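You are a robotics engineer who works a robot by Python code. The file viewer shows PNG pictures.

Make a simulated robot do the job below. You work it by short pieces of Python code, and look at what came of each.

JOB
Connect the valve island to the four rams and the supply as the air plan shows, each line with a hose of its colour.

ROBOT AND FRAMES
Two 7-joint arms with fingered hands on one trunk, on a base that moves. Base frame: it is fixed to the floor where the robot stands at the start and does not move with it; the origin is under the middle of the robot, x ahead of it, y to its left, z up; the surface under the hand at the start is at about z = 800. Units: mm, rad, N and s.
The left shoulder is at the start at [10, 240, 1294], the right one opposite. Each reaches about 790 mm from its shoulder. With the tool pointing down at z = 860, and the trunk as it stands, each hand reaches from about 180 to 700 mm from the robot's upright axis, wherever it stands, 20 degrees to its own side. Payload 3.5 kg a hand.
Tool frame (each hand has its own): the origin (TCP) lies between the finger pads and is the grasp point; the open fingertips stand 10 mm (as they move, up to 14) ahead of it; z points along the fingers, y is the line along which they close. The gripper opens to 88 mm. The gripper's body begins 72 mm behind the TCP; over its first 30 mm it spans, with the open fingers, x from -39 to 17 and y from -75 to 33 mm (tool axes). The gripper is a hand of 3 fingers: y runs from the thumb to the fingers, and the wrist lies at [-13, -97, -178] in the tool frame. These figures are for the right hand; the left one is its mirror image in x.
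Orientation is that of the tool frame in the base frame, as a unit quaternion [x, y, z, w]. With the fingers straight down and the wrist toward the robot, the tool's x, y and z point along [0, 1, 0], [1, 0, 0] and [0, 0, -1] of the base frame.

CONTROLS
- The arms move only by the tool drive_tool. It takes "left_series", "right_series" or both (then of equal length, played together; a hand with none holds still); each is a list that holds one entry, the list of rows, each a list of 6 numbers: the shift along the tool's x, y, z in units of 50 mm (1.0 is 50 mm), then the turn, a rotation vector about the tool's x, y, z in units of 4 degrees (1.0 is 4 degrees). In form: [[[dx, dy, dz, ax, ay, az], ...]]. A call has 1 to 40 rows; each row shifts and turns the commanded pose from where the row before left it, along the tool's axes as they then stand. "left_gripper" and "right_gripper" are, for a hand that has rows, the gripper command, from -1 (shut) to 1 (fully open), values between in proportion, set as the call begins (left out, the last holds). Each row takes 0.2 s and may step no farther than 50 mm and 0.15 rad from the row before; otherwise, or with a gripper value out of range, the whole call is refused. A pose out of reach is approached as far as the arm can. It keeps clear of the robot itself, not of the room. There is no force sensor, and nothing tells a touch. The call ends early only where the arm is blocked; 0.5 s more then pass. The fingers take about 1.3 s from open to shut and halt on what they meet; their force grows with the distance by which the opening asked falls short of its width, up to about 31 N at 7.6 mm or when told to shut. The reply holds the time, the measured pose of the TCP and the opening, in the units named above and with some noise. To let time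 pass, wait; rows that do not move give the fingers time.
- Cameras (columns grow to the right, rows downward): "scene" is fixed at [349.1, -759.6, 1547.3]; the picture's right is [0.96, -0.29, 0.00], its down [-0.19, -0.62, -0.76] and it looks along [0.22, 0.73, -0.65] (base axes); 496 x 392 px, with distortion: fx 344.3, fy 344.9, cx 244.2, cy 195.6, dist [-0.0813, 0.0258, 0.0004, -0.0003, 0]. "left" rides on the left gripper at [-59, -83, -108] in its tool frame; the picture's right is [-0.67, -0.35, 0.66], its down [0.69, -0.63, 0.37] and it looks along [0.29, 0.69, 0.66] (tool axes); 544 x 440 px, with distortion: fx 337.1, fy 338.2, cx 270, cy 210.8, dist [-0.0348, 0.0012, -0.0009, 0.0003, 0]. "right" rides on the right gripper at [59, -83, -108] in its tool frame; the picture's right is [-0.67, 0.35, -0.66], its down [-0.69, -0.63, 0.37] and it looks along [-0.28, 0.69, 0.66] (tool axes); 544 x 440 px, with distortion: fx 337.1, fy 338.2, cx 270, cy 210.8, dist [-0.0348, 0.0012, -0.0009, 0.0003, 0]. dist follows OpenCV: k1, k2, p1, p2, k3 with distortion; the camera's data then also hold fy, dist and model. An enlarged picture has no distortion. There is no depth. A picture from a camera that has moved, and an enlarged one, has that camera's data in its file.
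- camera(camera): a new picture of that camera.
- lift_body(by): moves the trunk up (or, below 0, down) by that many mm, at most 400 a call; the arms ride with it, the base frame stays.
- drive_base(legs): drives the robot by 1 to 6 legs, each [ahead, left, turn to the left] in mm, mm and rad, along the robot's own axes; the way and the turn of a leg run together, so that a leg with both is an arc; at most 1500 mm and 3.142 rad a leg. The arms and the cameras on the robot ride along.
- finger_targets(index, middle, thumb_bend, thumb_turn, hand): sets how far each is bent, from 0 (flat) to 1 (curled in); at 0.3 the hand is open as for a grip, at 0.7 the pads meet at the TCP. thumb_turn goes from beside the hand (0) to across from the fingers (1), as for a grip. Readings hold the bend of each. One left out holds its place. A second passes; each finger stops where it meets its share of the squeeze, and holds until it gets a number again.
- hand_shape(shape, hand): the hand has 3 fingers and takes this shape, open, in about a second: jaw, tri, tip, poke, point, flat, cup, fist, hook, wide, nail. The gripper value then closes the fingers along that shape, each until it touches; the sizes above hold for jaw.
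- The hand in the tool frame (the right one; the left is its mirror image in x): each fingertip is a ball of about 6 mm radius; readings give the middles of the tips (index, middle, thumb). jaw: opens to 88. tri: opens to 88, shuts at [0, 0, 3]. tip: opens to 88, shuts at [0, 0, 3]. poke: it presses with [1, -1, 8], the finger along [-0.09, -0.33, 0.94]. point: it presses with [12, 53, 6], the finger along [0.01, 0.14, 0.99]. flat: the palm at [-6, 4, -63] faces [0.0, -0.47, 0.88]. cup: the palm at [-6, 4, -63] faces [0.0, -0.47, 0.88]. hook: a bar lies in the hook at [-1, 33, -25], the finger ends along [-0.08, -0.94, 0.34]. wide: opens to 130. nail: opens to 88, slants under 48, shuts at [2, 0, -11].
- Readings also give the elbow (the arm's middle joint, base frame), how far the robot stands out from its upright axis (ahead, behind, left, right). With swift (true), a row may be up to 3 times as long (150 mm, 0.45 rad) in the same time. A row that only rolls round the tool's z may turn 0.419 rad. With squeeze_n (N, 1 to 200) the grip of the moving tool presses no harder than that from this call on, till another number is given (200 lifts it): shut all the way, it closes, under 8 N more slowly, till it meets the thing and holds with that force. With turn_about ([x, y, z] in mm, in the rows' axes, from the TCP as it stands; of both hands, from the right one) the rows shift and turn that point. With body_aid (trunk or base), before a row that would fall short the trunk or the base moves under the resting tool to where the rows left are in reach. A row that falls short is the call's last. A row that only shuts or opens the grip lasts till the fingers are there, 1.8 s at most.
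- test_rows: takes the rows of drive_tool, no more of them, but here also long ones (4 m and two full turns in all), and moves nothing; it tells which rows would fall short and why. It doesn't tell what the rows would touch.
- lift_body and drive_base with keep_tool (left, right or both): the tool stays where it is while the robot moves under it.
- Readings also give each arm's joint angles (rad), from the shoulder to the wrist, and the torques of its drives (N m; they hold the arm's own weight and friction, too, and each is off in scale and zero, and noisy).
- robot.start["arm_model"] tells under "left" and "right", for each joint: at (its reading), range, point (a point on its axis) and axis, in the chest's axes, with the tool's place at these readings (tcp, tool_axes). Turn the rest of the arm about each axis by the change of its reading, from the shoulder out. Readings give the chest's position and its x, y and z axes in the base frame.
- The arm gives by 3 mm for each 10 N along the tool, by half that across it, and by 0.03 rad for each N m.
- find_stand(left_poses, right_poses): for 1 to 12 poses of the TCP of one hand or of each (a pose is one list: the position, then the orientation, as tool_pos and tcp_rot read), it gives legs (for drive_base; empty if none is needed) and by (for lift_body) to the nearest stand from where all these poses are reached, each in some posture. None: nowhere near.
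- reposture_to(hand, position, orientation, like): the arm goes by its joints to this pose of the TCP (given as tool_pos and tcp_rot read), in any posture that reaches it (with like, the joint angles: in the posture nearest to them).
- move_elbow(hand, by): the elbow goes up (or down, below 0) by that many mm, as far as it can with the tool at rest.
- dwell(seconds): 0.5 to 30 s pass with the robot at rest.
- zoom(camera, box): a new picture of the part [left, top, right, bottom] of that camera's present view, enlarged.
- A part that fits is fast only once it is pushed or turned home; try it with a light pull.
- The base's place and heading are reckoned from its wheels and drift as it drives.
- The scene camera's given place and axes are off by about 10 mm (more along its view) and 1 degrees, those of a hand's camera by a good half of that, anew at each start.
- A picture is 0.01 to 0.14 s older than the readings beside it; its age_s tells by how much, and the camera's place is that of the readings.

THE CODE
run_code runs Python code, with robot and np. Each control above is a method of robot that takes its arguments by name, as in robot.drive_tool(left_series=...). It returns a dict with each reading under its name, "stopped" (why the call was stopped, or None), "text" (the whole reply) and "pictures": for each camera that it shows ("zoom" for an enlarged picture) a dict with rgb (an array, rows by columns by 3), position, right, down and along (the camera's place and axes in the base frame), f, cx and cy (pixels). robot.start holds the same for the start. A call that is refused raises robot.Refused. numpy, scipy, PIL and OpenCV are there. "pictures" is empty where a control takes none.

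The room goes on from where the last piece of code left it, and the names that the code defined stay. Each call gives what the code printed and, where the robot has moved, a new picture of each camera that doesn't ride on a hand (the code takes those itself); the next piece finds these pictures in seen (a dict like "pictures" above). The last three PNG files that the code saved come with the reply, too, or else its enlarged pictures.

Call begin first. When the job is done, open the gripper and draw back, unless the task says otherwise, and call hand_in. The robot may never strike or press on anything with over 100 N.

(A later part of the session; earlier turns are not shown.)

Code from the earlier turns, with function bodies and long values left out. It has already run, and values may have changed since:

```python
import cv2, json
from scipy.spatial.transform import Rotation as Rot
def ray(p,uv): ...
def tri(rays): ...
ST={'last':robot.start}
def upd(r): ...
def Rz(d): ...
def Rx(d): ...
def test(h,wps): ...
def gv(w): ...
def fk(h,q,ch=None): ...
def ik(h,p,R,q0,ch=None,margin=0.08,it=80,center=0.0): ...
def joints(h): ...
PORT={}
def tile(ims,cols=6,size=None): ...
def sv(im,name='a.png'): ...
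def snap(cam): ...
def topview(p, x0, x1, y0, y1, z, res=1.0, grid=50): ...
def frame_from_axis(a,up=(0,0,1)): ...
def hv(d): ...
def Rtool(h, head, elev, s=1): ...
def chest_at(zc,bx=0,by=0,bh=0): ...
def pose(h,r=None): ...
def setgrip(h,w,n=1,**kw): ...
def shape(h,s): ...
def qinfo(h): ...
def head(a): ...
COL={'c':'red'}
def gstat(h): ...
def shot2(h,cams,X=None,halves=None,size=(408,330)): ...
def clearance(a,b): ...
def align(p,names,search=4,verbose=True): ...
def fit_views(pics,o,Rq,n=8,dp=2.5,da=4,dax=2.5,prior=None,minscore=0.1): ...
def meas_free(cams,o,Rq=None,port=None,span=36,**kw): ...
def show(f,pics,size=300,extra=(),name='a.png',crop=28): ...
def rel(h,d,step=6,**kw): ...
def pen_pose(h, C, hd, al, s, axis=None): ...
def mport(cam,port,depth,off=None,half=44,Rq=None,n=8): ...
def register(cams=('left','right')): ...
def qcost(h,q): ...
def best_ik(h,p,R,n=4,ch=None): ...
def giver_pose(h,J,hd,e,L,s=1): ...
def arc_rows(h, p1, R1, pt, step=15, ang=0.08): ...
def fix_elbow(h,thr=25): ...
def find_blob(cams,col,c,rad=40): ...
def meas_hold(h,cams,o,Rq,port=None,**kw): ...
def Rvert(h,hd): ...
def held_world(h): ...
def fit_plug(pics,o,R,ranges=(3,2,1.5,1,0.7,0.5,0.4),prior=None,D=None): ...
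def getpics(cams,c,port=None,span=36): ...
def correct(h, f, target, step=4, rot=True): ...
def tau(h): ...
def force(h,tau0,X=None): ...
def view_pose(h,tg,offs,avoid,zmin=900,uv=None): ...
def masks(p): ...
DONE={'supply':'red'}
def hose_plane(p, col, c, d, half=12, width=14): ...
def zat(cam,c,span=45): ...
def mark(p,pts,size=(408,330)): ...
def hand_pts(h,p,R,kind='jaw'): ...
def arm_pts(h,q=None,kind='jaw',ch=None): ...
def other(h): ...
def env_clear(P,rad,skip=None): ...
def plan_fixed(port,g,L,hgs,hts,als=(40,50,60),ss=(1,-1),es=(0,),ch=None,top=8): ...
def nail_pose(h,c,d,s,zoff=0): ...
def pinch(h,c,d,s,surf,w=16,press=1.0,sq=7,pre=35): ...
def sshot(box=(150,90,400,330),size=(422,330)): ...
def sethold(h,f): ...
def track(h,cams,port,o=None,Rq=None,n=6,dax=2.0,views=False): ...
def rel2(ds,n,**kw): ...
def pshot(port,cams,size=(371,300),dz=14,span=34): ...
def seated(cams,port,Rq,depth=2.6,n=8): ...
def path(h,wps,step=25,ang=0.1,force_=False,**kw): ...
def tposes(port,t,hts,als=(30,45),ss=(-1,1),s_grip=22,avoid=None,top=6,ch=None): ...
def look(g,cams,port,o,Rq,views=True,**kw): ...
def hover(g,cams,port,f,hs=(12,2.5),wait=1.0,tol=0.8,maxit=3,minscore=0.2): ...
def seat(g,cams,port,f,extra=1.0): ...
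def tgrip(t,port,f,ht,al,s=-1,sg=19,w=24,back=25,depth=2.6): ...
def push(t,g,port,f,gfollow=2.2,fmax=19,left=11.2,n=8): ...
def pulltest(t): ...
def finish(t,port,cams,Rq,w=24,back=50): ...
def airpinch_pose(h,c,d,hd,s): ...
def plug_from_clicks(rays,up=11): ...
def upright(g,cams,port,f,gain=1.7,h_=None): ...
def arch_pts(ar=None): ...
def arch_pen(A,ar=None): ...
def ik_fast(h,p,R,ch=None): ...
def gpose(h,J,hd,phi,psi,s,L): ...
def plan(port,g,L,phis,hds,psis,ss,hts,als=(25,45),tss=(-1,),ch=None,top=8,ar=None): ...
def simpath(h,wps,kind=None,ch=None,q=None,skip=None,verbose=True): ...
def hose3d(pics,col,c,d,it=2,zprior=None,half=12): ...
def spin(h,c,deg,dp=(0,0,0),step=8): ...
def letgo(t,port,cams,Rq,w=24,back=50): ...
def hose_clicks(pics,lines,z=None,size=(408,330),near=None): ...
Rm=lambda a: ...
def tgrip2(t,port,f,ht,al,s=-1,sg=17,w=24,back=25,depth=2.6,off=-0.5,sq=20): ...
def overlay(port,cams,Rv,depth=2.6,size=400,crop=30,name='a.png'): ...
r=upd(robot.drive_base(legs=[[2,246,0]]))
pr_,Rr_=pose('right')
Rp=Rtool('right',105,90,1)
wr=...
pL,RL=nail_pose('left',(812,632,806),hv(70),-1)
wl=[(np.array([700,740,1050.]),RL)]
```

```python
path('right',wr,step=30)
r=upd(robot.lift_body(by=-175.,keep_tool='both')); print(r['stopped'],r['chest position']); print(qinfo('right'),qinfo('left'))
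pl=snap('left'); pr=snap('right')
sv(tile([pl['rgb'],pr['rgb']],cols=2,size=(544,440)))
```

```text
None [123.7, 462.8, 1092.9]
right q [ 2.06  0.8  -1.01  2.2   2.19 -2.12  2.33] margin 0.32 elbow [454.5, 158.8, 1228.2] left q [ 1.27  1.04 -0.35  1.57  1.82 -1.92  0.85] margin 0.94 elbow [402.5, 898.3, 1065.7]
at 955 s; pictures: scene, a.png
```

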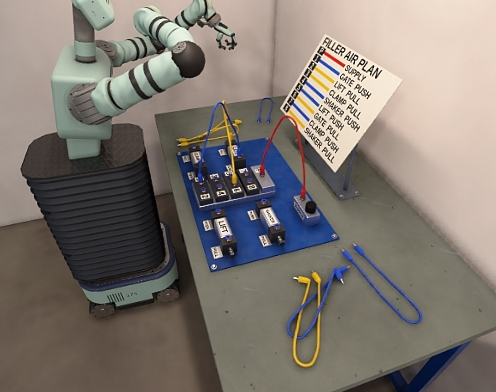

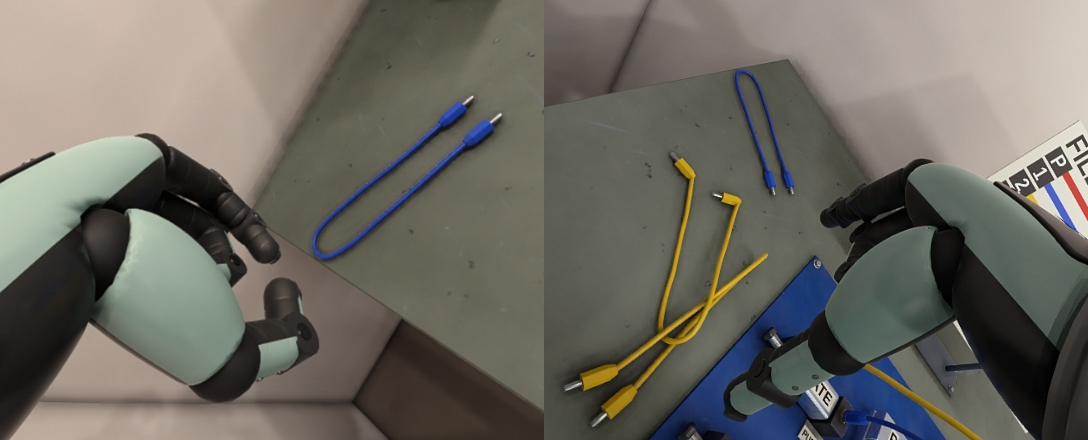

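```python
COL['c']='blue'
c0=np.array([815,635,804.])
pp=[zat(cm,c0,60) for cm in ('left','right')]
c,d=hose3d(pp,'blue',c0,hv(70),zprior=804)
sv(tile([mark(p,[c,c+d*20,c-d*20],size=(480,400)) for p in pp]+[cv2.resize(topview(pl,680,940,480,780,804,res=0.6),(480,400))],cols=3))
```

```text
hose at [817.8 634.  805.7] head 69.3 pitch -1.4 views [13, 13] sv 0.13
at 955 s; pictures: a.png
```

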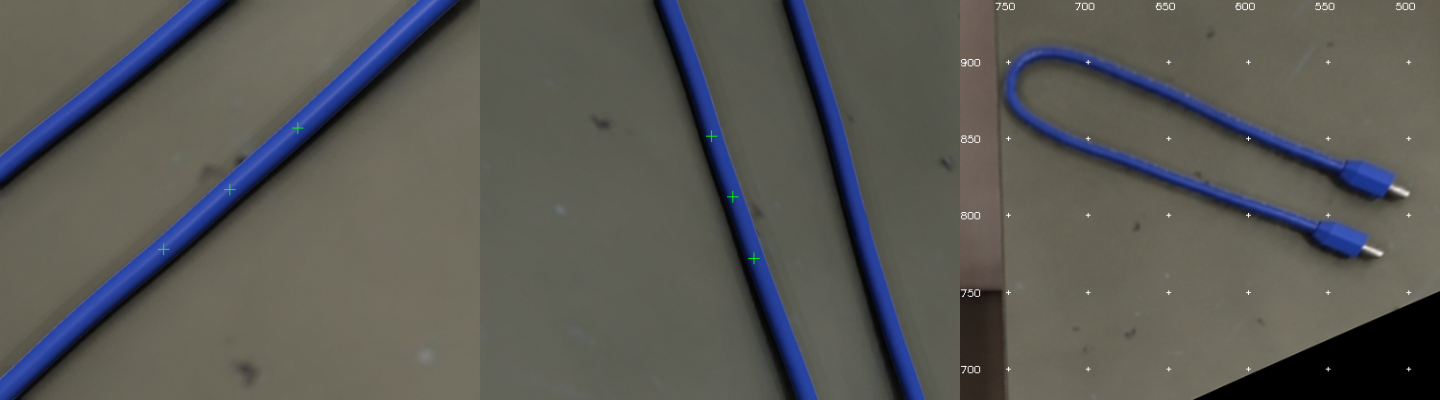

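```python
pg,Rp_=nail_pose('left',c,d,-1); simpath('left',[(pg+[0,0,35],Rp_),(pg+[0,0,8],Rp_)])
path('left',[(pg+[-10,10,90],Rp_)],step=25)
pinch('left',c,d,-1,800.5)
rel('left',[0,0,10],step=4)
ims=[]; shot2('left',('left','right'),halves=(200,120),size=(544,440)); sv(tile(ims,cols=2))
```

```text
left [env,arch,arm,sign,|q6|] [[37, 273, 196, 226, 127], [10, 269, 196, 227, 119]] q [ 1.25  0.47 -0.52  0.81  1.16 -1.19  0.3 ] elbow [455. 758. 979.]
tips [[832.6, 631.8, 807.7], [805.5, 642.7, 810.4]]
w 0.2 tips [[-9.0, 3.0, -8.5], [7.2, -2.3, -41.5], [-4.7, -8.8, -11.0]] gap -2.8
at 966 s; pictures: scene, a.png
```

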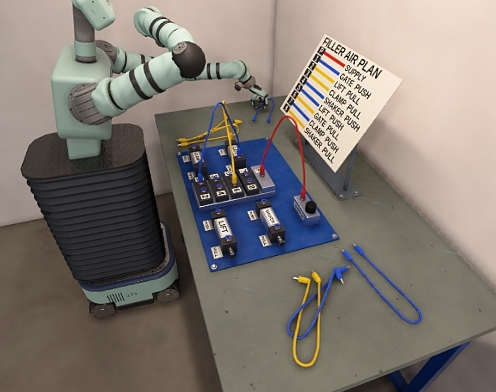

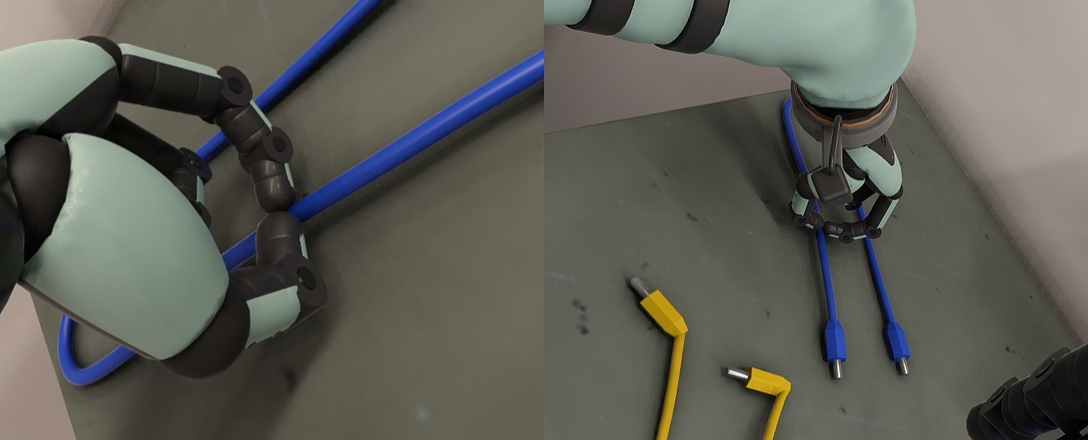

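```python
p,R=pose('left')
wl=[(np.array([815,655,p[2]]),Rz(-25)@R),(np.array([790,690,p[2]]),Rz(-55)@R),(np.array([660,700,p[2]]),Rz(-58)@R),(np.array([530,680,p[2]]),Rz(-50)@R)]
simpath('left',wl); path('left',wl[:2],step=10,ang=0.06)
ims=[snap('right')['rgb']]
path('left',wl[2:],step=14,ang=0.06)
ims.append(snap('right')['rgb']); ims.append(snap('left')['rgb']); sv(tile(ims,cols=3,size=(520,420)))
```

```text
left [env,arch,arm,sign,|q6|] [[12, 289, 183, 241, 119], [12, 347, 159, 253, -1], [0, 339, 177, 276, -1], [-13, 330, 181, 313, -1]] q [ 1.37  0.46  0.05  0.05  1.88 -2.33 -0.72] elbow [ 469.  759. 1019.]
Traceback (most recent call last):
  File "code185", line 3, in <module>
    simpath('left',wl); path('left',wl[:2],step=10,ang=0.06)
                        ~~~~^^^^^^^^^^^^^^^^^^^^^^^^^^^^^^^^
  File "code100", line 4, in path
    if not t.startswith('every') and not force_: raise RuntimeError(t)
                                                 ^^^^^^^^^^^^^^^^^^^^^
RuntimeError: left hand would fall short: row 3, 4 (row 3: the arm is stretched; short by 10.0 mm and 0.14 rad; the last pose is in reach with the trunk moved by -150.0 mm; with body_aid the robot looks for a place from which the rows are in reach)
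at 966 s; pictures: scene
```

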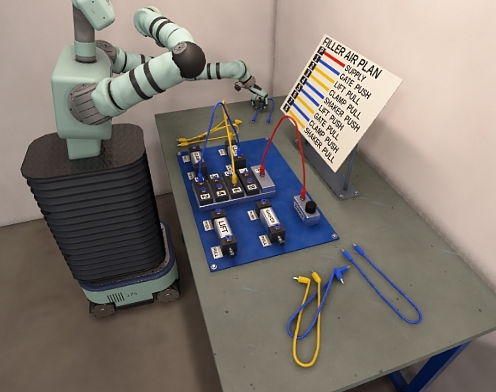

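```python
wl=[(np.array([800,675,p[2]]),Rz(-18)@R),(np.array([765,700,p[2]]),Rz(-38)@R),(np.array([700,705,p[2]]),Rz(-56)@R),(np.array([620,700,p[2]]),Rz(-58)@R),(np.array([530,680,p[2]]),Rz(-50)@R)]
simpath('left',wl); print(test('left',wl).split('\n')[0]); path('left',wl[:3],step=10,ang=0.06)
ims=[snap('right')['rgb']]
path('left',wl[3:],step=14,ang=0.06)
ims.append(snap('right')['rgb']); ims.append(snap('left')['rgb']); sv(tile(ims,cols=3,size=(520,420)))
```

```text
left [env,arch,arm,sign,|q6|] [[12, 299, 202, 253, 122], [12, 355, 210, 278, 139], [12, 330, 223, 293, 165], [12, 308, 241, 311, 174], [12, 295, 260, 344, 158]] q [ 0.49  0.93 -0.25  2.02  1.84 -1.58 -0.1 ] elbow [277. 927. 914.]
every row is in reach
at 974 s; pictures: scene, a.png
```

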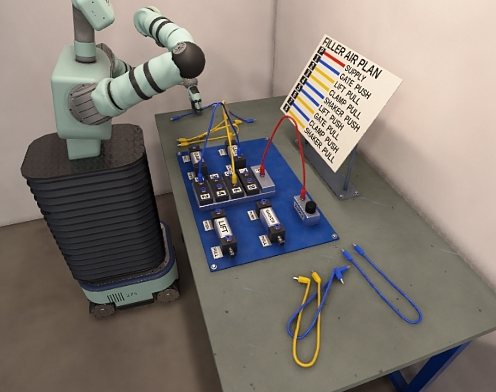

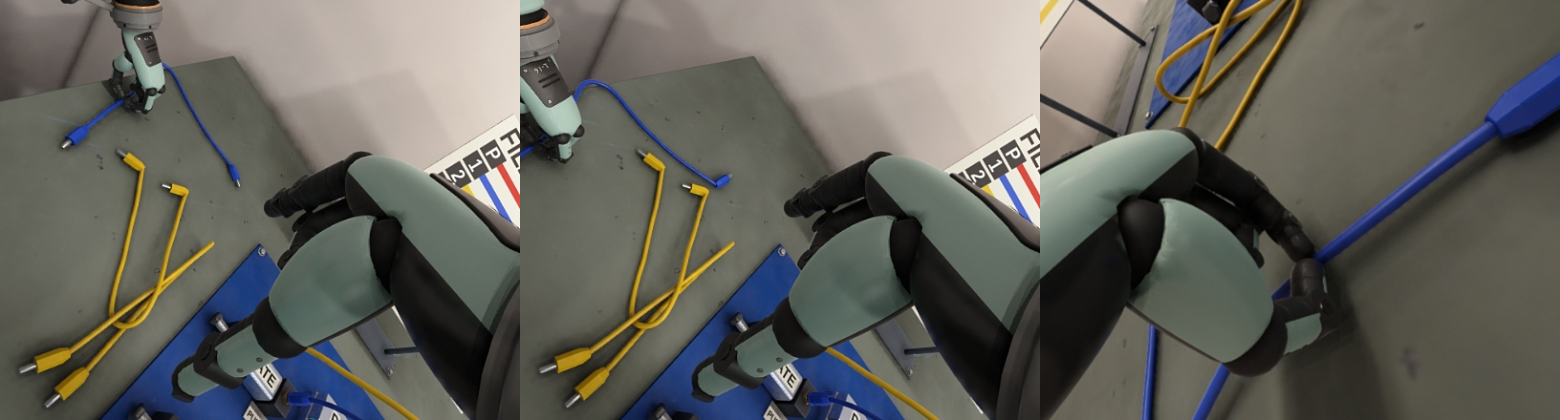

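```python
wl=[(np.array([515,620,p[2]]),Rz(-28)@R)]; path('left',wl,step=10,ang=0.06)
rel('left',[0,0,-8],step=4); setgrip('left',18,n=3); rel('left',[0,0,60],step=12)
pv=np.array([540,790,1060.]); wl=[(pv,Rz(10)@R)]; simpath('left',wl); path('left',wl,step=25)
pl=snap('left'); pr=snap('right')
sv(tile([pl['rgb'],topview(pl,380,800,400,780,804,res=0.8),topview(pr,380,800,400,780,804,res=0.8)],cols=3,size=(500,520)))
```

```text
left [env,arch,arm,sign,|q6|] [[84, 260, 176, 339, 170]] q [ 0.7   1.55  0.09  2.13  2.08 -1.8   1.14] elbow [ 258.  992. 1103.]
at 983 s; pictures: scene, a.png
```

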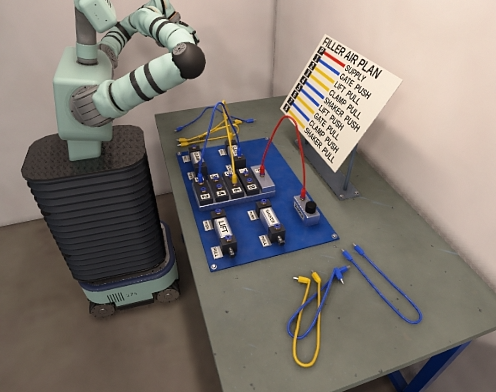

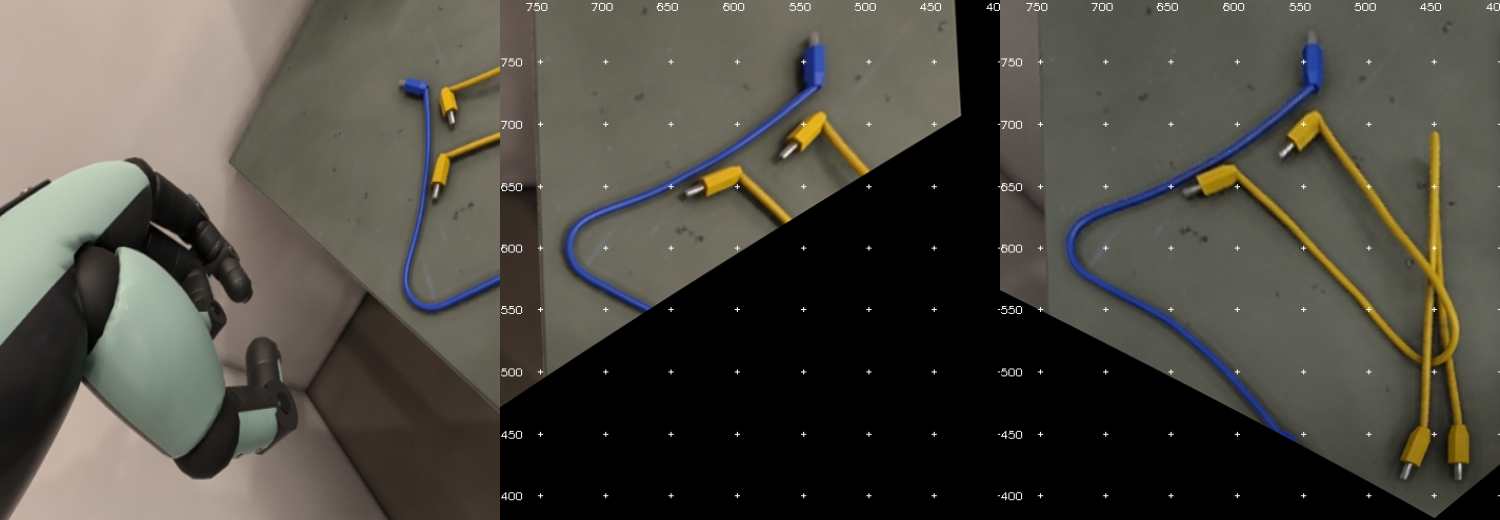

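```python
for by in (463,520):
  for zc in (1093,1060):
    ch=chest_at(zc,87.5,by)
    for hd in (150,165,180):
        p_,R_=nail_pose('right',(603,726,805),hv(hd),1); b=best_ik('right',p_,R_,ch=ch); print(by,zc,hd,None if b is None else (round(b[0],2),b[1].round(2),b[2].round()))
ch=chest_at(1093,87.5,520); RLv=pose('left')[1]
for tg in ([540,790,1060],[600,860,1100],[640,820,1130]):
    q,ok=ik('left',np.array(tg,float),RLv,joints('left'),ch); A=arm_pts('left',q,'nail',ch); print(tg,ok,q.round(2),(A[0][:,1]+A[1]).max().round())
```

```text
463 1093 150 (np.float64(1.06), array([ 1.47, -0.27, -0.81,  0.63,  1.09, -1.1 ,  0.3 ]), array([407., 397., 993.]))
463 1093 165 (np.float64(1.43), array([ 1.6 , -0.32, -0.79,  0.35,  1.45, -1.03, -0.24]), array([ 402.,  418., 1023.]))
463 1093 180 None
463 1060 150 (np.float64(0.83), array([ 1.49, -0.22, -0.78,  0.82,  1.09, -1.25,  0.44]), array([426., 385., 956.]))
463 1060 165 (np.float64(0.9), array([ 1.56, -0.23, -0.76,  0.66,  1.34, -1.21,  0.01]), array([428., 393., 973.]))
463 1060 180 None
520 1093 150 (np.float64(0.52), array([ 1.28, -0.07, -0.81,  1.04,  1.08, -1.29,  0.42]), array([421., 388., 949.]))
520 1093 165 (np.float64(0.54), array([ 1.34, -0.07, -0.8 ,  0.92,  1.32, -1.25,  0.03]), array([428., 393., 964.]))
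520 1093 180 (np.float64(0.66), array([ 1.42, -0.12, -0.76,  0.7 ,  1.57, -1.3 , -0.37]), array([430., 412., 985.]))
520 1060 150 (np.float64(0.57), array([ 1.35, -0.03, -0.82,  1.16,  1.13, -1.4 ,  0.54]), array([441., 381., 923.]))
520 1060 165 (np.float64(0.44), array([ 1.4 , -0.02, -0.81,  1.06,  1.36, -1.35,  0.17]), array([448., 383., 936.]))
520 1060 180 (np.float64(0.5), array([ 1.46, -0.05, -0.78,  0.88,  1.59, -1.38, -0.21]), array([450., 397., 953.]))
[540, 790, 1060] True [ 1.04  1.55 -0.26  2.22  2.03 -1.78  1.34] 1097.0
[600, 860, 1100] True [ 1.14  1.52 -0.31  1.85  2.09 -1.81  1.02] 1091.0
[640, 820, 1130] True [ 1.5   1.39 -0.62  1.7   2.07 -1.87  1.08] 1059.0
at 983 s; pictures: none, as the robot has not moved
```

```python
wl=[(np.array([650,830,1150.]),RLv)]; simpath('left',wl); path('left',wl,step=25)
r=upd(robot.drive_base(legs=[[0,57,0]],keep_tool='both')); print(r['stopped'],r['robot x, y, heading']); print(qinfo('left'),qinfo('right'))
p_,R_=nail_pose('right',(605,726,805),hv(168),1)
wr=[(np.array([540,600,1000.]),Rtool('right',135,90,1)),(p_+[-5,-15,90],R_)]; simpath('right',wr+[(p_+[0,0,8],R_)]); print(test('right',wr+[(p_,R_)]).split('\n')[0])
```

```text
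left [env,arch,arm,sign,|q6|] [[268, 482, 226, 483, 182]] q [ 1.43  1.33 -0.36  1.5   2.11 -2.09  0.97] elbow [ 362.  942. 1132.]
None [85.3, 515.4, 0.01]
left q [ 1.52  1.26 -0.44  1.6   2.1  -2.13  1.15] margin 0.73 elbow [378.2, 978.3, 1136.1] right q [ 2.    1.   -0.92  2.31  2.25 -2.1   2.23] margin 0.20 elbow [435.2, 152.7, 1214.8]
right [env,arch,arm,sign,|q6|] [[135, -1, 209, 284, 196], [64, 40, 174, 274, 152], [10, 93, 183, 272, 132]] q [ 1.36 -0.04 -0.78  0.99  1.36 -1.32  0.04] elbow [442. 389. 957.]
every row is in reach
at 987 s; pictures: scene
```

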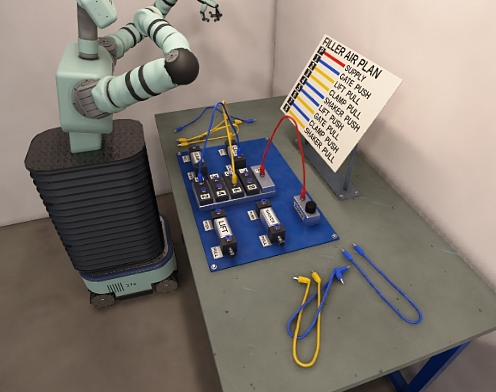

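```python
best=None
for w1 in ([480,620,1100.],[500,660,1080.],[470,640,1040.],[520,680,1100]):
    for h1 in (110,135):
        wr=[(np.array(w1,float),Rtool('right',h1,90,1)),(p_+[-5,-15,90],R_)]; o=np.min(simpath('right',wr,verbose=False),0); print(w1,h1,o)
        if o[4]>0 and o[2]>50 and (best is None or o[1]>best[0]): best=(o[1],wr)
path('right',best[1],step=25); print(qinfo('right'))
c0=np.array([605,726,804.]); pp=[zat(cm,c0,50) for cm in ('right','left')]
c,d=hose3d(pp,'blue',c0,hv(168),zprior=804,half=6)
sv(tile([mark(p,[c,c+d*10,c-d*10],size=(480,400)) for p in pp],cols=2))
```

```text
[480, 620, 1100.0] 110 [ 71  49 147 273 150]
[480, 620, 1100.0] 135 [ 62  45 142 276 156]
[500, 660, 1080.0] 110 [ 75  58 123 272 147]
[500, 660, 1080.0] 135 [ 66  46 117 275 154]
[470, 640, 1040.0] 110 [ 77  51 126 272 146]
[470, 640, 1040.0] 135 [ 65  36 161 274 153]
[520, 680, 1100] 110 [ 77  64  92 272 146]
[520, 680, 1100] 135 [ 66  51  85 274 153]
right q [ 1.47  0.11 -0.84  1.18  1.55 -1.42  0.23] margin 0.51 elbow [462.3, 359.4, 1004.6]
hose at [604.6 724.2 804. ] head 173.2 pitch -2.5 views [13] sv 0.00
at 991 s; pictures: scene, a.png
```

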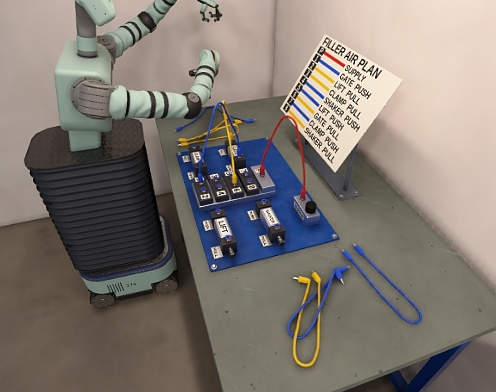

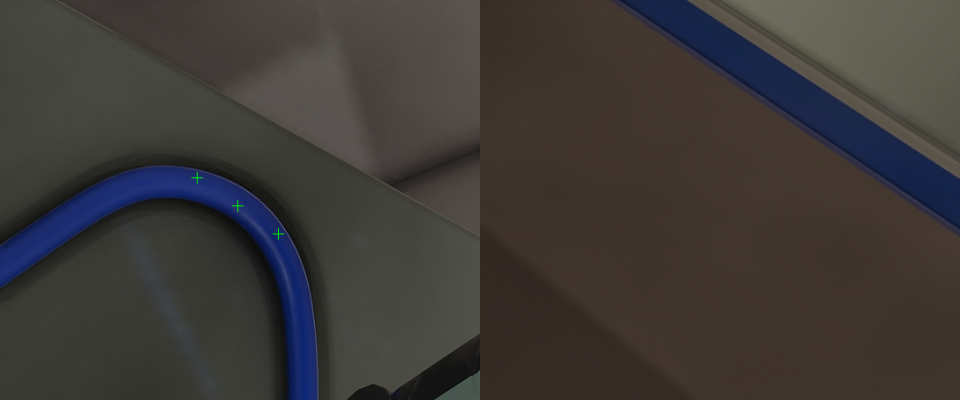

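```python
pinch('right',c,hv(171),1,800.5)
rel('right',[0,-3,25],step=6)
ims=[]; shot2('right',('right','scene'),halves=(160,40),size=(500,400)); sv(tile(ims,cols=2))
p,R=pose('right')
wr=[(np.array([595,690,930.]),Rz(-10)@R@Rx(-15)),(np.array([580,640,1050.]),Rz(-35)@R@Rx(-30)),(np.array([560,600,1140.]),Rz(-60)@R@Rx(-40))]
simpath('right',wr); print(test('right',wr).split('\n')[0])
```

```text
tips [[607.7, 735.2, 807.2], [602.6, 707.1, 808.6]]
w 0.0 tips [[3.4, 4.6, -9.0], [-6.8, -2.5, -42.0], [2.7, -7.4, -11.9]] gap -3.6
right [env,arch,arm,sign,|q6|] [[51, 70, 172, 264, 128], [57, 63, 162, 282, 131], [82, 52, 160, 285, 177]] q [ 1.49  0.22 -0.62  2.15  1.03 -2.39  1.78] elbow [ 479.  326. 1022.]
every row is in reach
at 1000 s; pictures: scene, a.png
```

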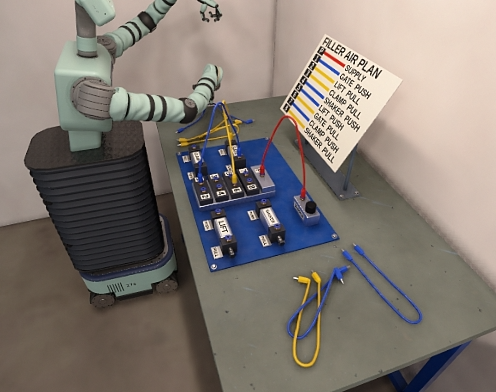

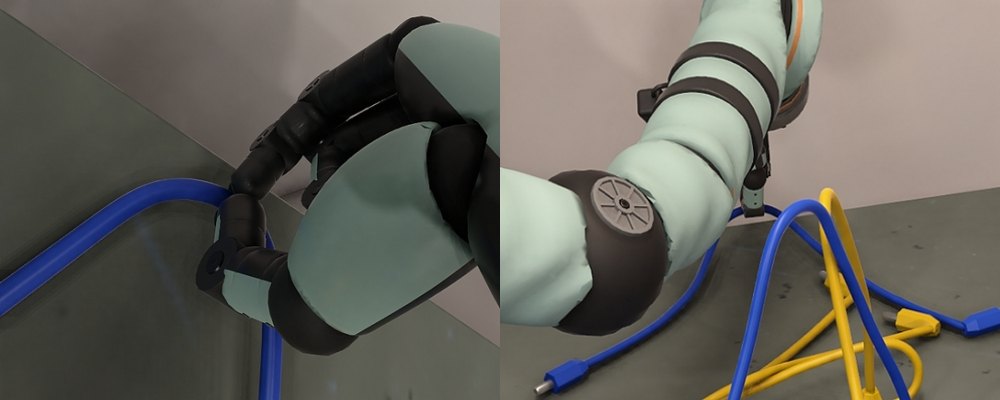

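```python
path('right',wr[:2],step=12,ang=0.06)
ims=[]; sshot((150,40,300,170),(500,430))
r=upd(robot.lift_body(by=175.,keep_tool='both')); print(r['stopped'],r['chest position']); print(qinfo('right'))
simpath('right',wr[2:]); path('right',wr[2:],step=12,ang=0.06); upd(robot.dwell(seconds=1))
sshot((150,20,300,150),(500,430)); ims.append(snap('left')['rgb']); sv(tile(ims,cols=3,size=(500,430))); print(gstat('right'))
```

```text
None [70.3, 518.2, 1270.9]
right q [ 0.88  0.34 -0.93  1.74  0.55 -0.95  0.9 ] margin 0.75 elbow [364.4, 239.1, 1096.0]
right [env,arch,arm,sign,|q6|] [[174, 107, 161, 363, 111]] q [ 0.74  0.13 -0.79  2.02  0.2  -1.58  1.24] elbow [ 331.  289. 1053.]
w 0.0 tips [[3.4, 4.6, -9.0], [-7.0, -1.6, -49.3], [2.7, -7.4, -11.9]] gap -3.1
at 1013 s; pictures: scene, a.png
```

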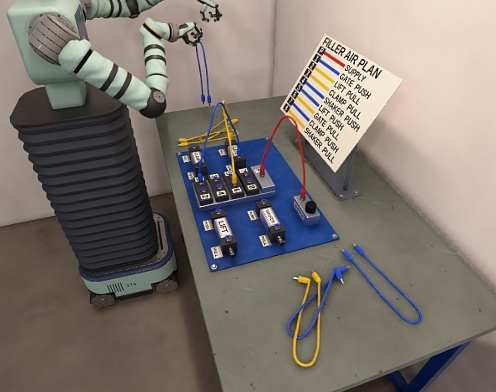

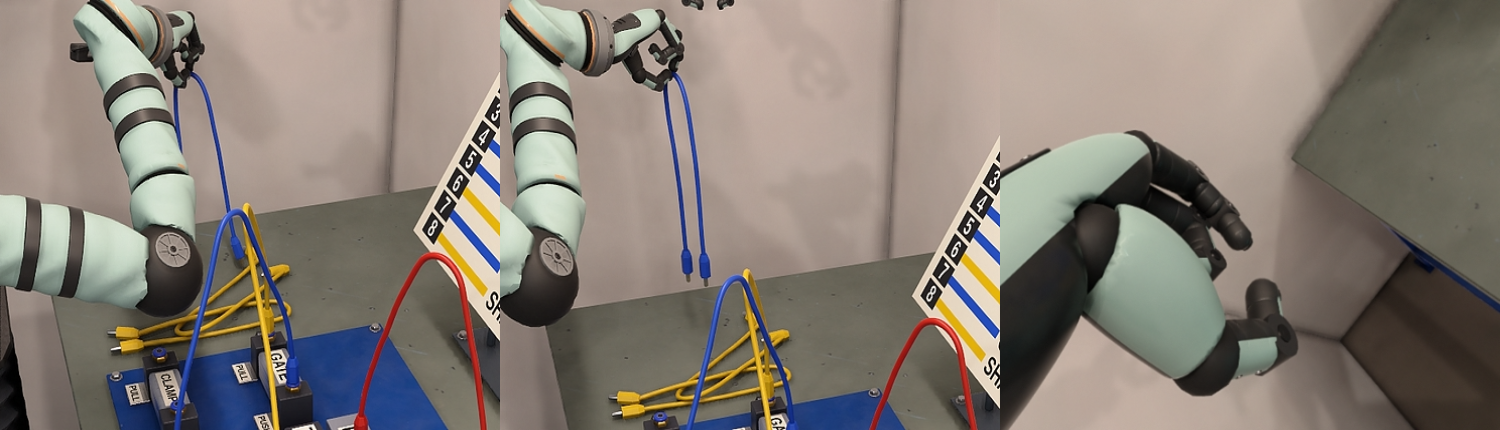

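```python
ch=chest_at(1272,86,200)
for L in (55,80):
    print('L',L); r=plan('p7','left',L,phis=(90,70),hds=(80,95,105,115,125,135,150),psis=(0,),ss=(-1,),hts=(60,80,100,120),als=(25,45),ch=ch,top=5)
pR,RR=pose('right')
for by in (200,260):
    ch=chest_at(1272,86,by); print(by,tposes('clamp_push','left',(-130,-110,-90,-70,-50),als=(40,),ss=(-1,),ch=ch))
    for rz in (-20,0,20,40):
        R=Rz(rz)@RR; d=R[:,0]; p=np.array([469,228,1115.])-d*20
        b=best_ik('right',p,R,ch=ch)
        if b: A=arm_pts('right',b[1],'nail',ch); print(rz,'hose head %.0f'%head(d),round(b[0],2),b[1].round(2),b[2].round(),'arch',np.round(arch_pen(A)))
        else: print(rz,None)
```

```text
L 55
1.42 G (90, 80, 0, -1) q0.39 env15 arch16/-15 T (80, 45, -1) q0.32 env4 arch11/-12 gap 24
1.52 G (90, 115, 0, -1) q0.25 env25 arch1/4 T (120, 45, -1) q0.18 env2 arch13/-5 gap 23
1.63 G (90, 105, 0, -1) q0.28 env28 arch0/7 T (100, 45, -1) q0.23 env2 arch15/-4 gap 22
1.68 G (90, 125, 0, -1) q0.25 env31 arch8/-2 T (120, 45, -1) q0.18 env2 arch13/-5 gap 23
1.69 G (90, 95, 0, -1) q0.32 env32 arch4/0 T (100, 45, -1) q0.23 env2 arch15/-4 gap 23
L 80
0.85 G (90, 95, 0, -1) q0.29 env52 arch11/-6 T (60, 45, -1) q0.24 env11 arch7/-1 gap 25
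0.99 G (90, 105, 0, -1) q0.25 env52 arch3/4 T (80, 45, -1) q0.32 env4 arch11/-12 gap 31
1.0 G (90, 115, 0, -1) q0.23 env49 arch5/1 T (80, 45, -1) q0.32 env4 arch11/-12 gap 25
1.05 G (90, 80, 0, -1) q0.35 env35 arch19/-19 T (60, 45, -1) q0.24 env11 arch7/-1 gap 33
1.15 G (90, 95, 0, -1) q0.29 env52 arch11/-6 T (80, 45, -1) q0.32 env4 arch11/-12 gap 36
200 [(-130, 40, -1, 0.16, 33, None), (-110, 40, -1, 0.23, 33, None), (-90, 40, -1, 0.3, 33, None), (-70, 40, -1, 0.28, 33, None), (-50, 40, -1, 0.52, 33, None)]
-20 hose head 91 0.7 [ 0.51  0.1  -1.    2.28 -0.03 -2.1   1.54] [ 262.  -32. 1009.] arch [ 0. 60.]
0 hose head 111 0.72 [ 0.7   0.46 -1.01  2.4   0.25 -1.78  1.57] [ 316. -130. 1064.] arch [ 0. 58.]
20 hose head 131 0.66 [ 0.54  0.54 -0.75  2.37  0.46 -1.19  0.97] [ 279. -162. 1049.] arch [ 0. 50.]
40 hose head 151 0.46 [ 0.47  0.45 -0.49  2.21  1.12 -1.02  0.22] [ 264. -147. 1032.] arch [ 0. 39.]
260 [(-130, 40, -1, 0.2, 33, None), (-110, 40, -1, 0.27, 33, None), (-90, 40, -1, 0.29, 33, None), (-70, 40, -1, 0.28, 33, None), (-50, 40, -1, 0.48, 33, None)]
-20 hose head 91 1.13 [ 0.14 -0.02 -0.77  2.43 -0.26 -1.65  0.96] [158.  45. 974.] arch [ 0. 60.]
0 None
20 hose head 131 0.84 [ 0.31  0.52 -0.46  2.43  0.7  -1.14  0.62] [ 217. -114. 1021.] arch [ 0. 50.]
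40 hose head 151 0.48 [ 0.36  0.55 -0.33  2.24  1.35 -1.04  0.06] [ 234. -121. 1033.] arch [ 0. 39.]
at 1013 s; pictures: none, as the robot has not moved
```

```python
port='clamp_push'; R1=Rz(10)@RR
wr=[(np.array([560,590,1195.]),RR),(np.array([540,500,1195.]),RR)]; simpath('right',wr); path('right',wr,step=15)
r=upd(robot.drive_base(legs=[[1,-150,0]])); print(r['stopped'],r['robot x, y, heading'],pose('right')[0])
r=upd(robot.drive_base(legs=[[1,-155,0]],keep_tool='right')); print(r['stopped'],r['robot x, y, heading'],pose('right')[0],qinfo('right'))
ht,al=-80,40
pT,RT=pen_pose('left',PORT[port]+[0,0,33],ht,al,-1); preT=pT-hv(ht)*85+[0,0,30]
wr=[(np.array([485,225,1180.]),R1)]; simpath('right',wr); print(test('right',wr).split('\n')[0])
wl=[(np.array([520,520,1080.]),RT),(preT,RT)]; simpath('left',wl,kind='jaw'); print(test('left',wl).split('\n')[0],best_ik('left',preT,RT))
```

```text
right [env,arch,arm,sign,|q6|] [[183, 131, 159, 389, 167], [164, 108, 190, 373, 177]] q [ 0.71  0.35 -0.57  2.35  0.55 -1.78  1.21] elbow [ 334.  220. 1064.]
None [92.9, 368.7, 0.015] [ 542.707  347.035 1195.   ]
None [94.8, 217.6, 0.012] [ 543.012  353.735 1195.4  ] right q [ 0.94 -0.   -0.81  1.96  0.3  -1.82  1.39] margin 0.40 elbow [362.3, 41.6, 1094.3]
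right [env,arch,arm,sign,|q6|] [[170, 91, 125, 361, 171]] q [ 0.66  0.41 -0.68  2.49  0.58 -1.71  1.22] elbow [ 325.  -97. 1061.]
every row is in reach
left [env,arch,arm,sign,|q6|] [[265, 233, 105, 260, 114], [61, 99, 78, 303, 113]] q [-0.07  0.44 -0.48  2.2   0.56 -1.13  1.38] elbow [105. 577. 994.]
every row is in reach (np.float64(0.4229032131989719), array([-0.027,  0.523, -0.544,  2.202,  0.524, -1.103,  1.488]), array([ 118.87 ,  598.289, 1003.57 ]))
at 1023 s; pictures: scene
```

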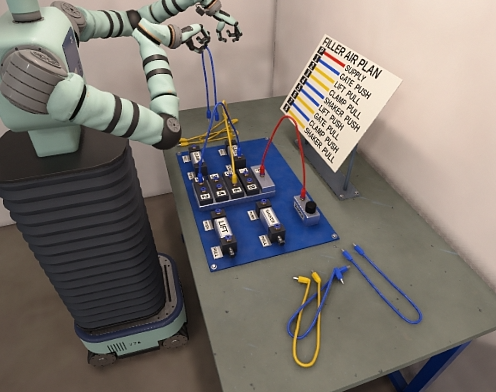

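```python
r=upd(robot.drive_base(legs=[[-22,0,0]],keep_tool='right')); print(r['robot x, y, heading'])
R1=Rz(16)@RR
wr=[(np.array([505,290,1185.]),Rz(8)@RR),(np.array([478,225,1175.]),R1)]; simpath('right',wr); path('right',wr,step=10); print(qinfo('right'))
shape('left','jaw'); simpath('left',wl,kind='jaw'); path('left',wl,step=25,grip=gv(24)); print(qinfo('left'))
register(('left',))
pl=snap('left'); zs=zat('scene',[475,220,900],70); sv(tile([pl['rgb'],zs['rgb']],cols=2,size=(544,440)))
```

```text
[70.0, 216.4, 0.006]
right [env,arch,arm,sign,|q6|] [[183, 122, 118, 359, 169], [203, 90, 196, 392, 148]] q [ 0.69  0.53 -0.66  2.44  0.63 -1.48  1.14] elbow [ 310. -130. 1078.]
right q [ 0.7   0.55 -0.67  2.44  0.64 -1.48  1.17] margin 0.07 elbow [308.5, -133.5, 1086.8]
left [env,arch,arm,sign,|q6|] [[265, 233, 234, 273, 116], [61, 99, 158, 303, 113]] q [-0.    0.44 -0.47  2.14  0.59 -1.13  1.39] elbow [106. 578. 994.]
left q [ 0.01  0.44 -0.48  2.13  0.59 -1.13  1.4 ] margin 0.38 elbow [107.2, 575.8, 994.2]
left 2 [ 0.9 -1.2]; drift {'d': array([-0.875,  3.039,  0.   ]), 'th': np.float64(-0.008267372333441526)} rms 0.14
at 1035 s; pictures: scene, a.png
```

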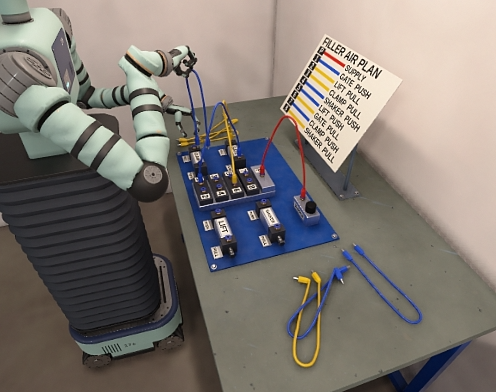

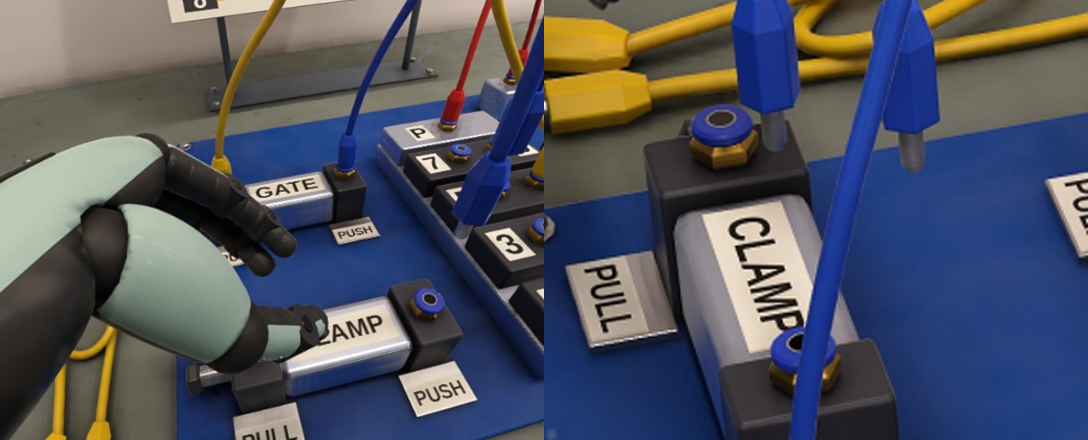

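```python
sc=np.array(zs['rgb'].shape[1::-1])/[544,440]
for u in ((775-544,148),(912-544,168)): print(tri([ray(zs,np.array(u)*sc),ray(pl,(461,238))]))
print(pose('right')[0])
```

```text
(array([467.104, 228.679, 915.219]), [np.float64(0.26614265775964524), np.float64(0.2661426577596139)])
(array([489.594, 217.368, 903.807]), [np.float64(12.028199427363594), np.float64(12.028199427363518)])
[ 474.543  224.749 1176.9  ]
at 1035 s; pictures: none, as the robot has not moved
```

```python
cams=('left','scene'); COL['c']='blue'
rel('right',[1,0,-30],step=8); upd(robot.dwell(seconds=1.5))
f,pics=meas_free(cams,np.array([468,228.7,898.]),port=port,dp=3); show(f,pics,size=400); print(qinfo('right'))
```

```text
left aligned [-0.1  0.1 -0.1]; 
 shoulder [468.3 229.  899.9] tilt [-0.  -0.2] score [0.5  0.42] shift 0.1 tip-port [-0.6  1.3 27.2]
right q [ 0.63  0.56 -0.72  2.41  0.52 -1.36  1.12] margin 0.10 elbow [288.4, -144.0, 1070.6]
at 1039 s; pictures: scene, a.png
```

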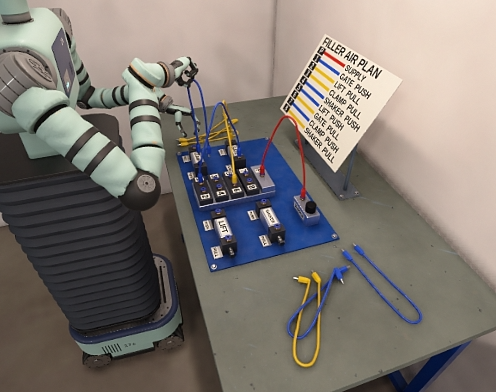

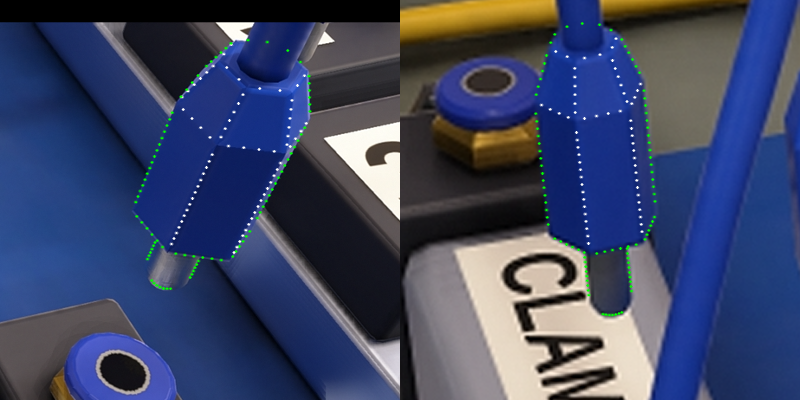

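```python
f,pics,ok=hover('right',cams,port,f); print(ok)
if ok: f,pics=seat('right',cams,port,f,extra=0.5)
show(f,pics,size=400)
```

```text
left aligned [-0.1  0.1 -0.1]; tip-port [-0.1  0.1 11.2] tilt [ 0.1 -0.3] score [0.5  0.38] shift 0.1
tip-port [0.4 0.3 2. ] tilt [-0.2 -0.2] score [0.49 0.35] shift 0.2
True
tip-port [ 0.3 -0.6 -2.4] tilt [-3.   4.9] score [0.44 0.29] shift 0.0
at 1046 s; pictures: scene, a.png
```

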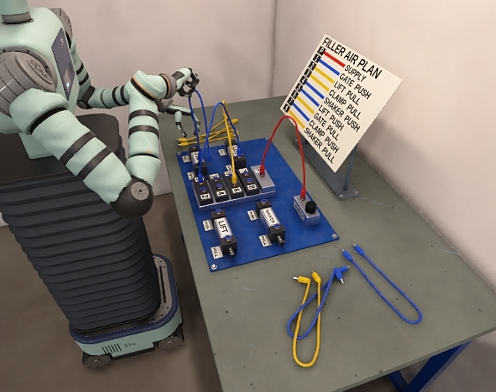

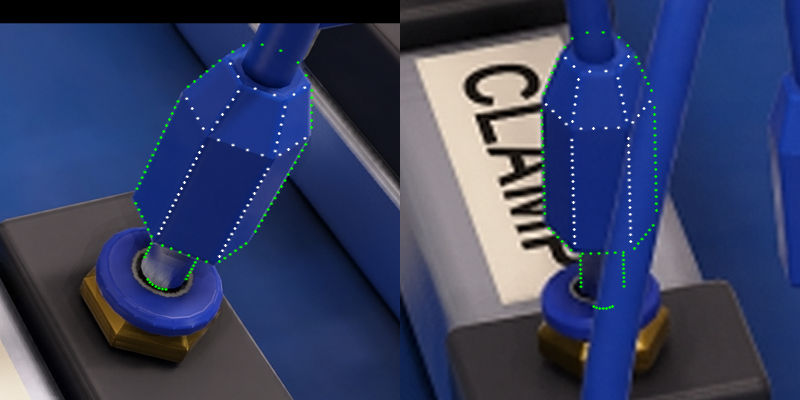

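```python
rel('right',[0,0,-1.5])
tgrip2('left',port,f,ht,al,sg=19,off=0.5)
f,pics=seated(cams,port,f[1]); show(f,pics,size=400)
```

```text
tips [[18.2, -1.1, 3.2], [15.6, 10.1, -4.7], [-19.9, -3.7, 0.9]]
w 8.8 tips [[-6.4, 10.0, 4.2], [9.7, 9.3, 2.6], [0.1, -10.3, 1.4]] gap 8.0
tip-port [-0.1 -0.3 -3.2] tilt [-6.2  6.1] score [0.04 0.2 ]
at 1055 s; pictures: scene, a.png
```

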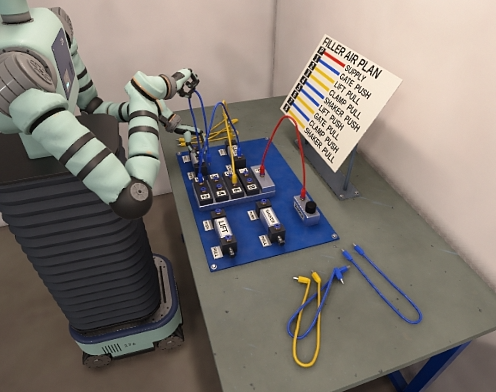

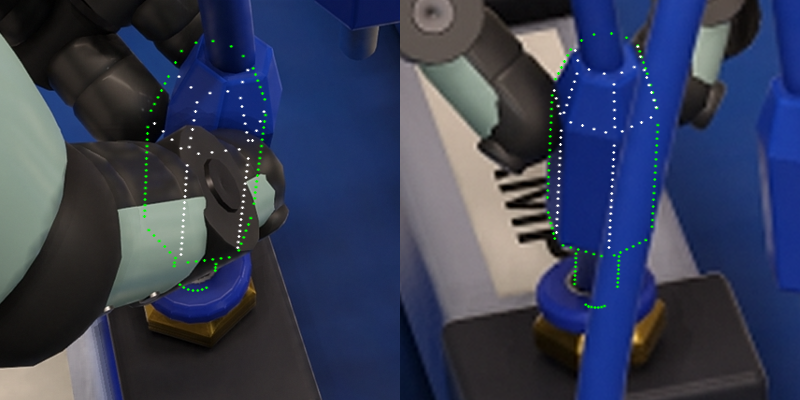

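```python
t0=tau('left'); rel('left',[-2.2,4.5,-1.5],step=2); print(force('left',t0).round(1))
Rv=frame_from_axis((0,0,-1),f[1][:,1]); pics=overlay(port,cams,Rv)
```

```text
[ 1.2 -0.9  1.2]
at 1056 s; pictures: scene, a.png
```

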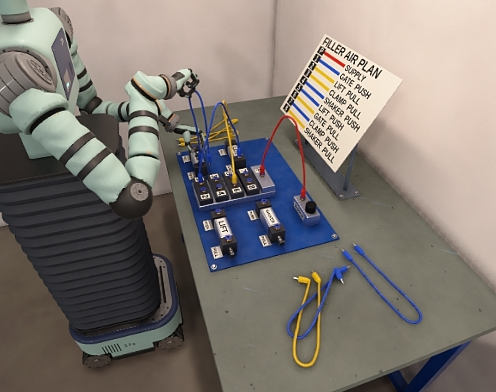

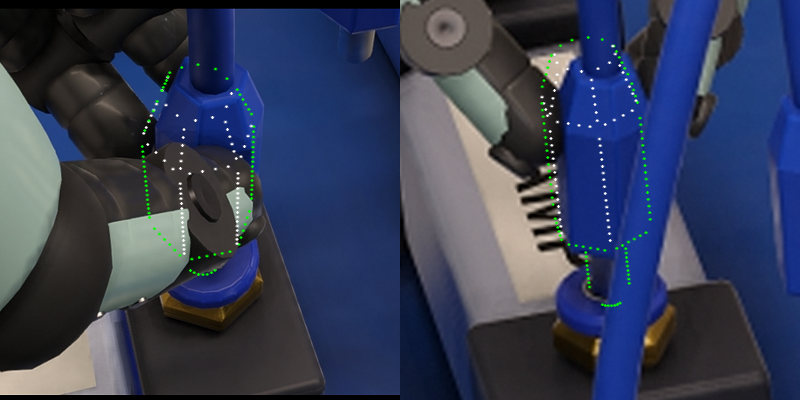

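```python
rel('left',[-1.2,1.2,0],step=2)
push('left','right',port,None,left=10.5,fmax=16)
fs,pics=letgo('left',port,cams,Rv); show(fs,pics,size=400)
```

```text
-4.9 mm 1.0 N; -8.6 mm 4.5 N; -10.2 mm 8.2 N; -15.1 mm 6.0 N; -17.2 mm 7.3 N; -18.9 mm 11.1 N; -22.3 mm 13.5 N; w 9.8 tips [[-3.4, 9.5, 3.3], [9.3, 6.4, 0.1], [0.1, -9.6, 2.6]] gap 5.6
tip-port [  0.4  -0.6 -13.6] tilt [0.4 0. ] score [0.41 0.2 ]
at 1069 s; pictures: scene, a.png
```

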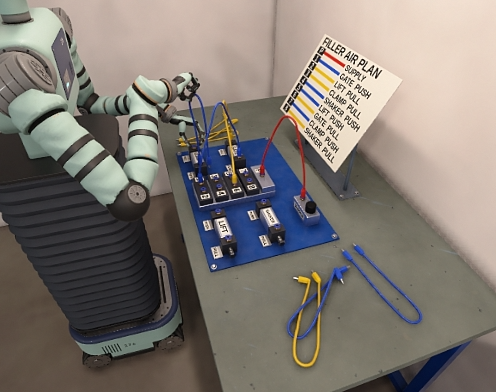

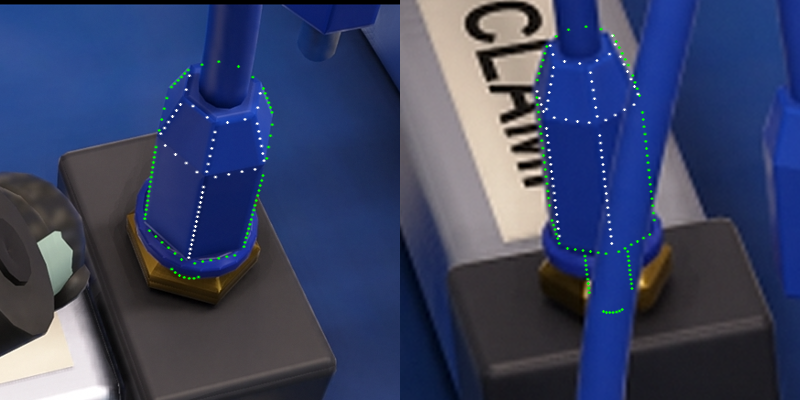

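```python
def topup(t,port,cams,Rq,ht,al,sg=24,fmax=18,s=-1):
    tgrip(t,port,None,ht,al,s=s,sg=sg,depth=13.8,back=20)
    t0=tau(t); z0=pose(t)[0]; ST['t0']=t0
    for k in range(7):
        rel(t,[0,0,-3.5],step=3.5); F=force(t,t0); print('%.1f mm %.1f N'%((pose(t)[0]-z0)[2],F[2]),end='; ')
        if F[2]>fmax or (pose(t)[0]-z0)[2]<-11: break
    return letgo(t,port,cams,Rq)
fs,pics=topup('left',port,cams,fs[1],ht,al); show(fs,pics,size=400)
DONE[port]='blue'; print(pose('right')[0],head(pose('right')[1][:,0]))
```

```text
tips [[17.2, 0.7, 3.6], [15.2, 10.7, -5.5], [-18.9, -1.4, 0.6]]
w 7.3 tips [[-5.5, 8.8, 3.3], [8.9, 10.0, 3.3], [0.3, -8.8, 2.1]] gap 6.2
-1.5 mm 4.0 N; -2.0 mm 10.3 N; -4.1 mm 13.7 N; -10.8 mm 7.1 N; -13.7 mm 6.3 N; tip-port [  0.   -0.7 -13.6] tilt [-0.5  0.5] score [0.4  0.21]
[ 477.143  224.649 1103.3  ] 127.25934877385959
at 1083 s; pictures: scene, a.png
```

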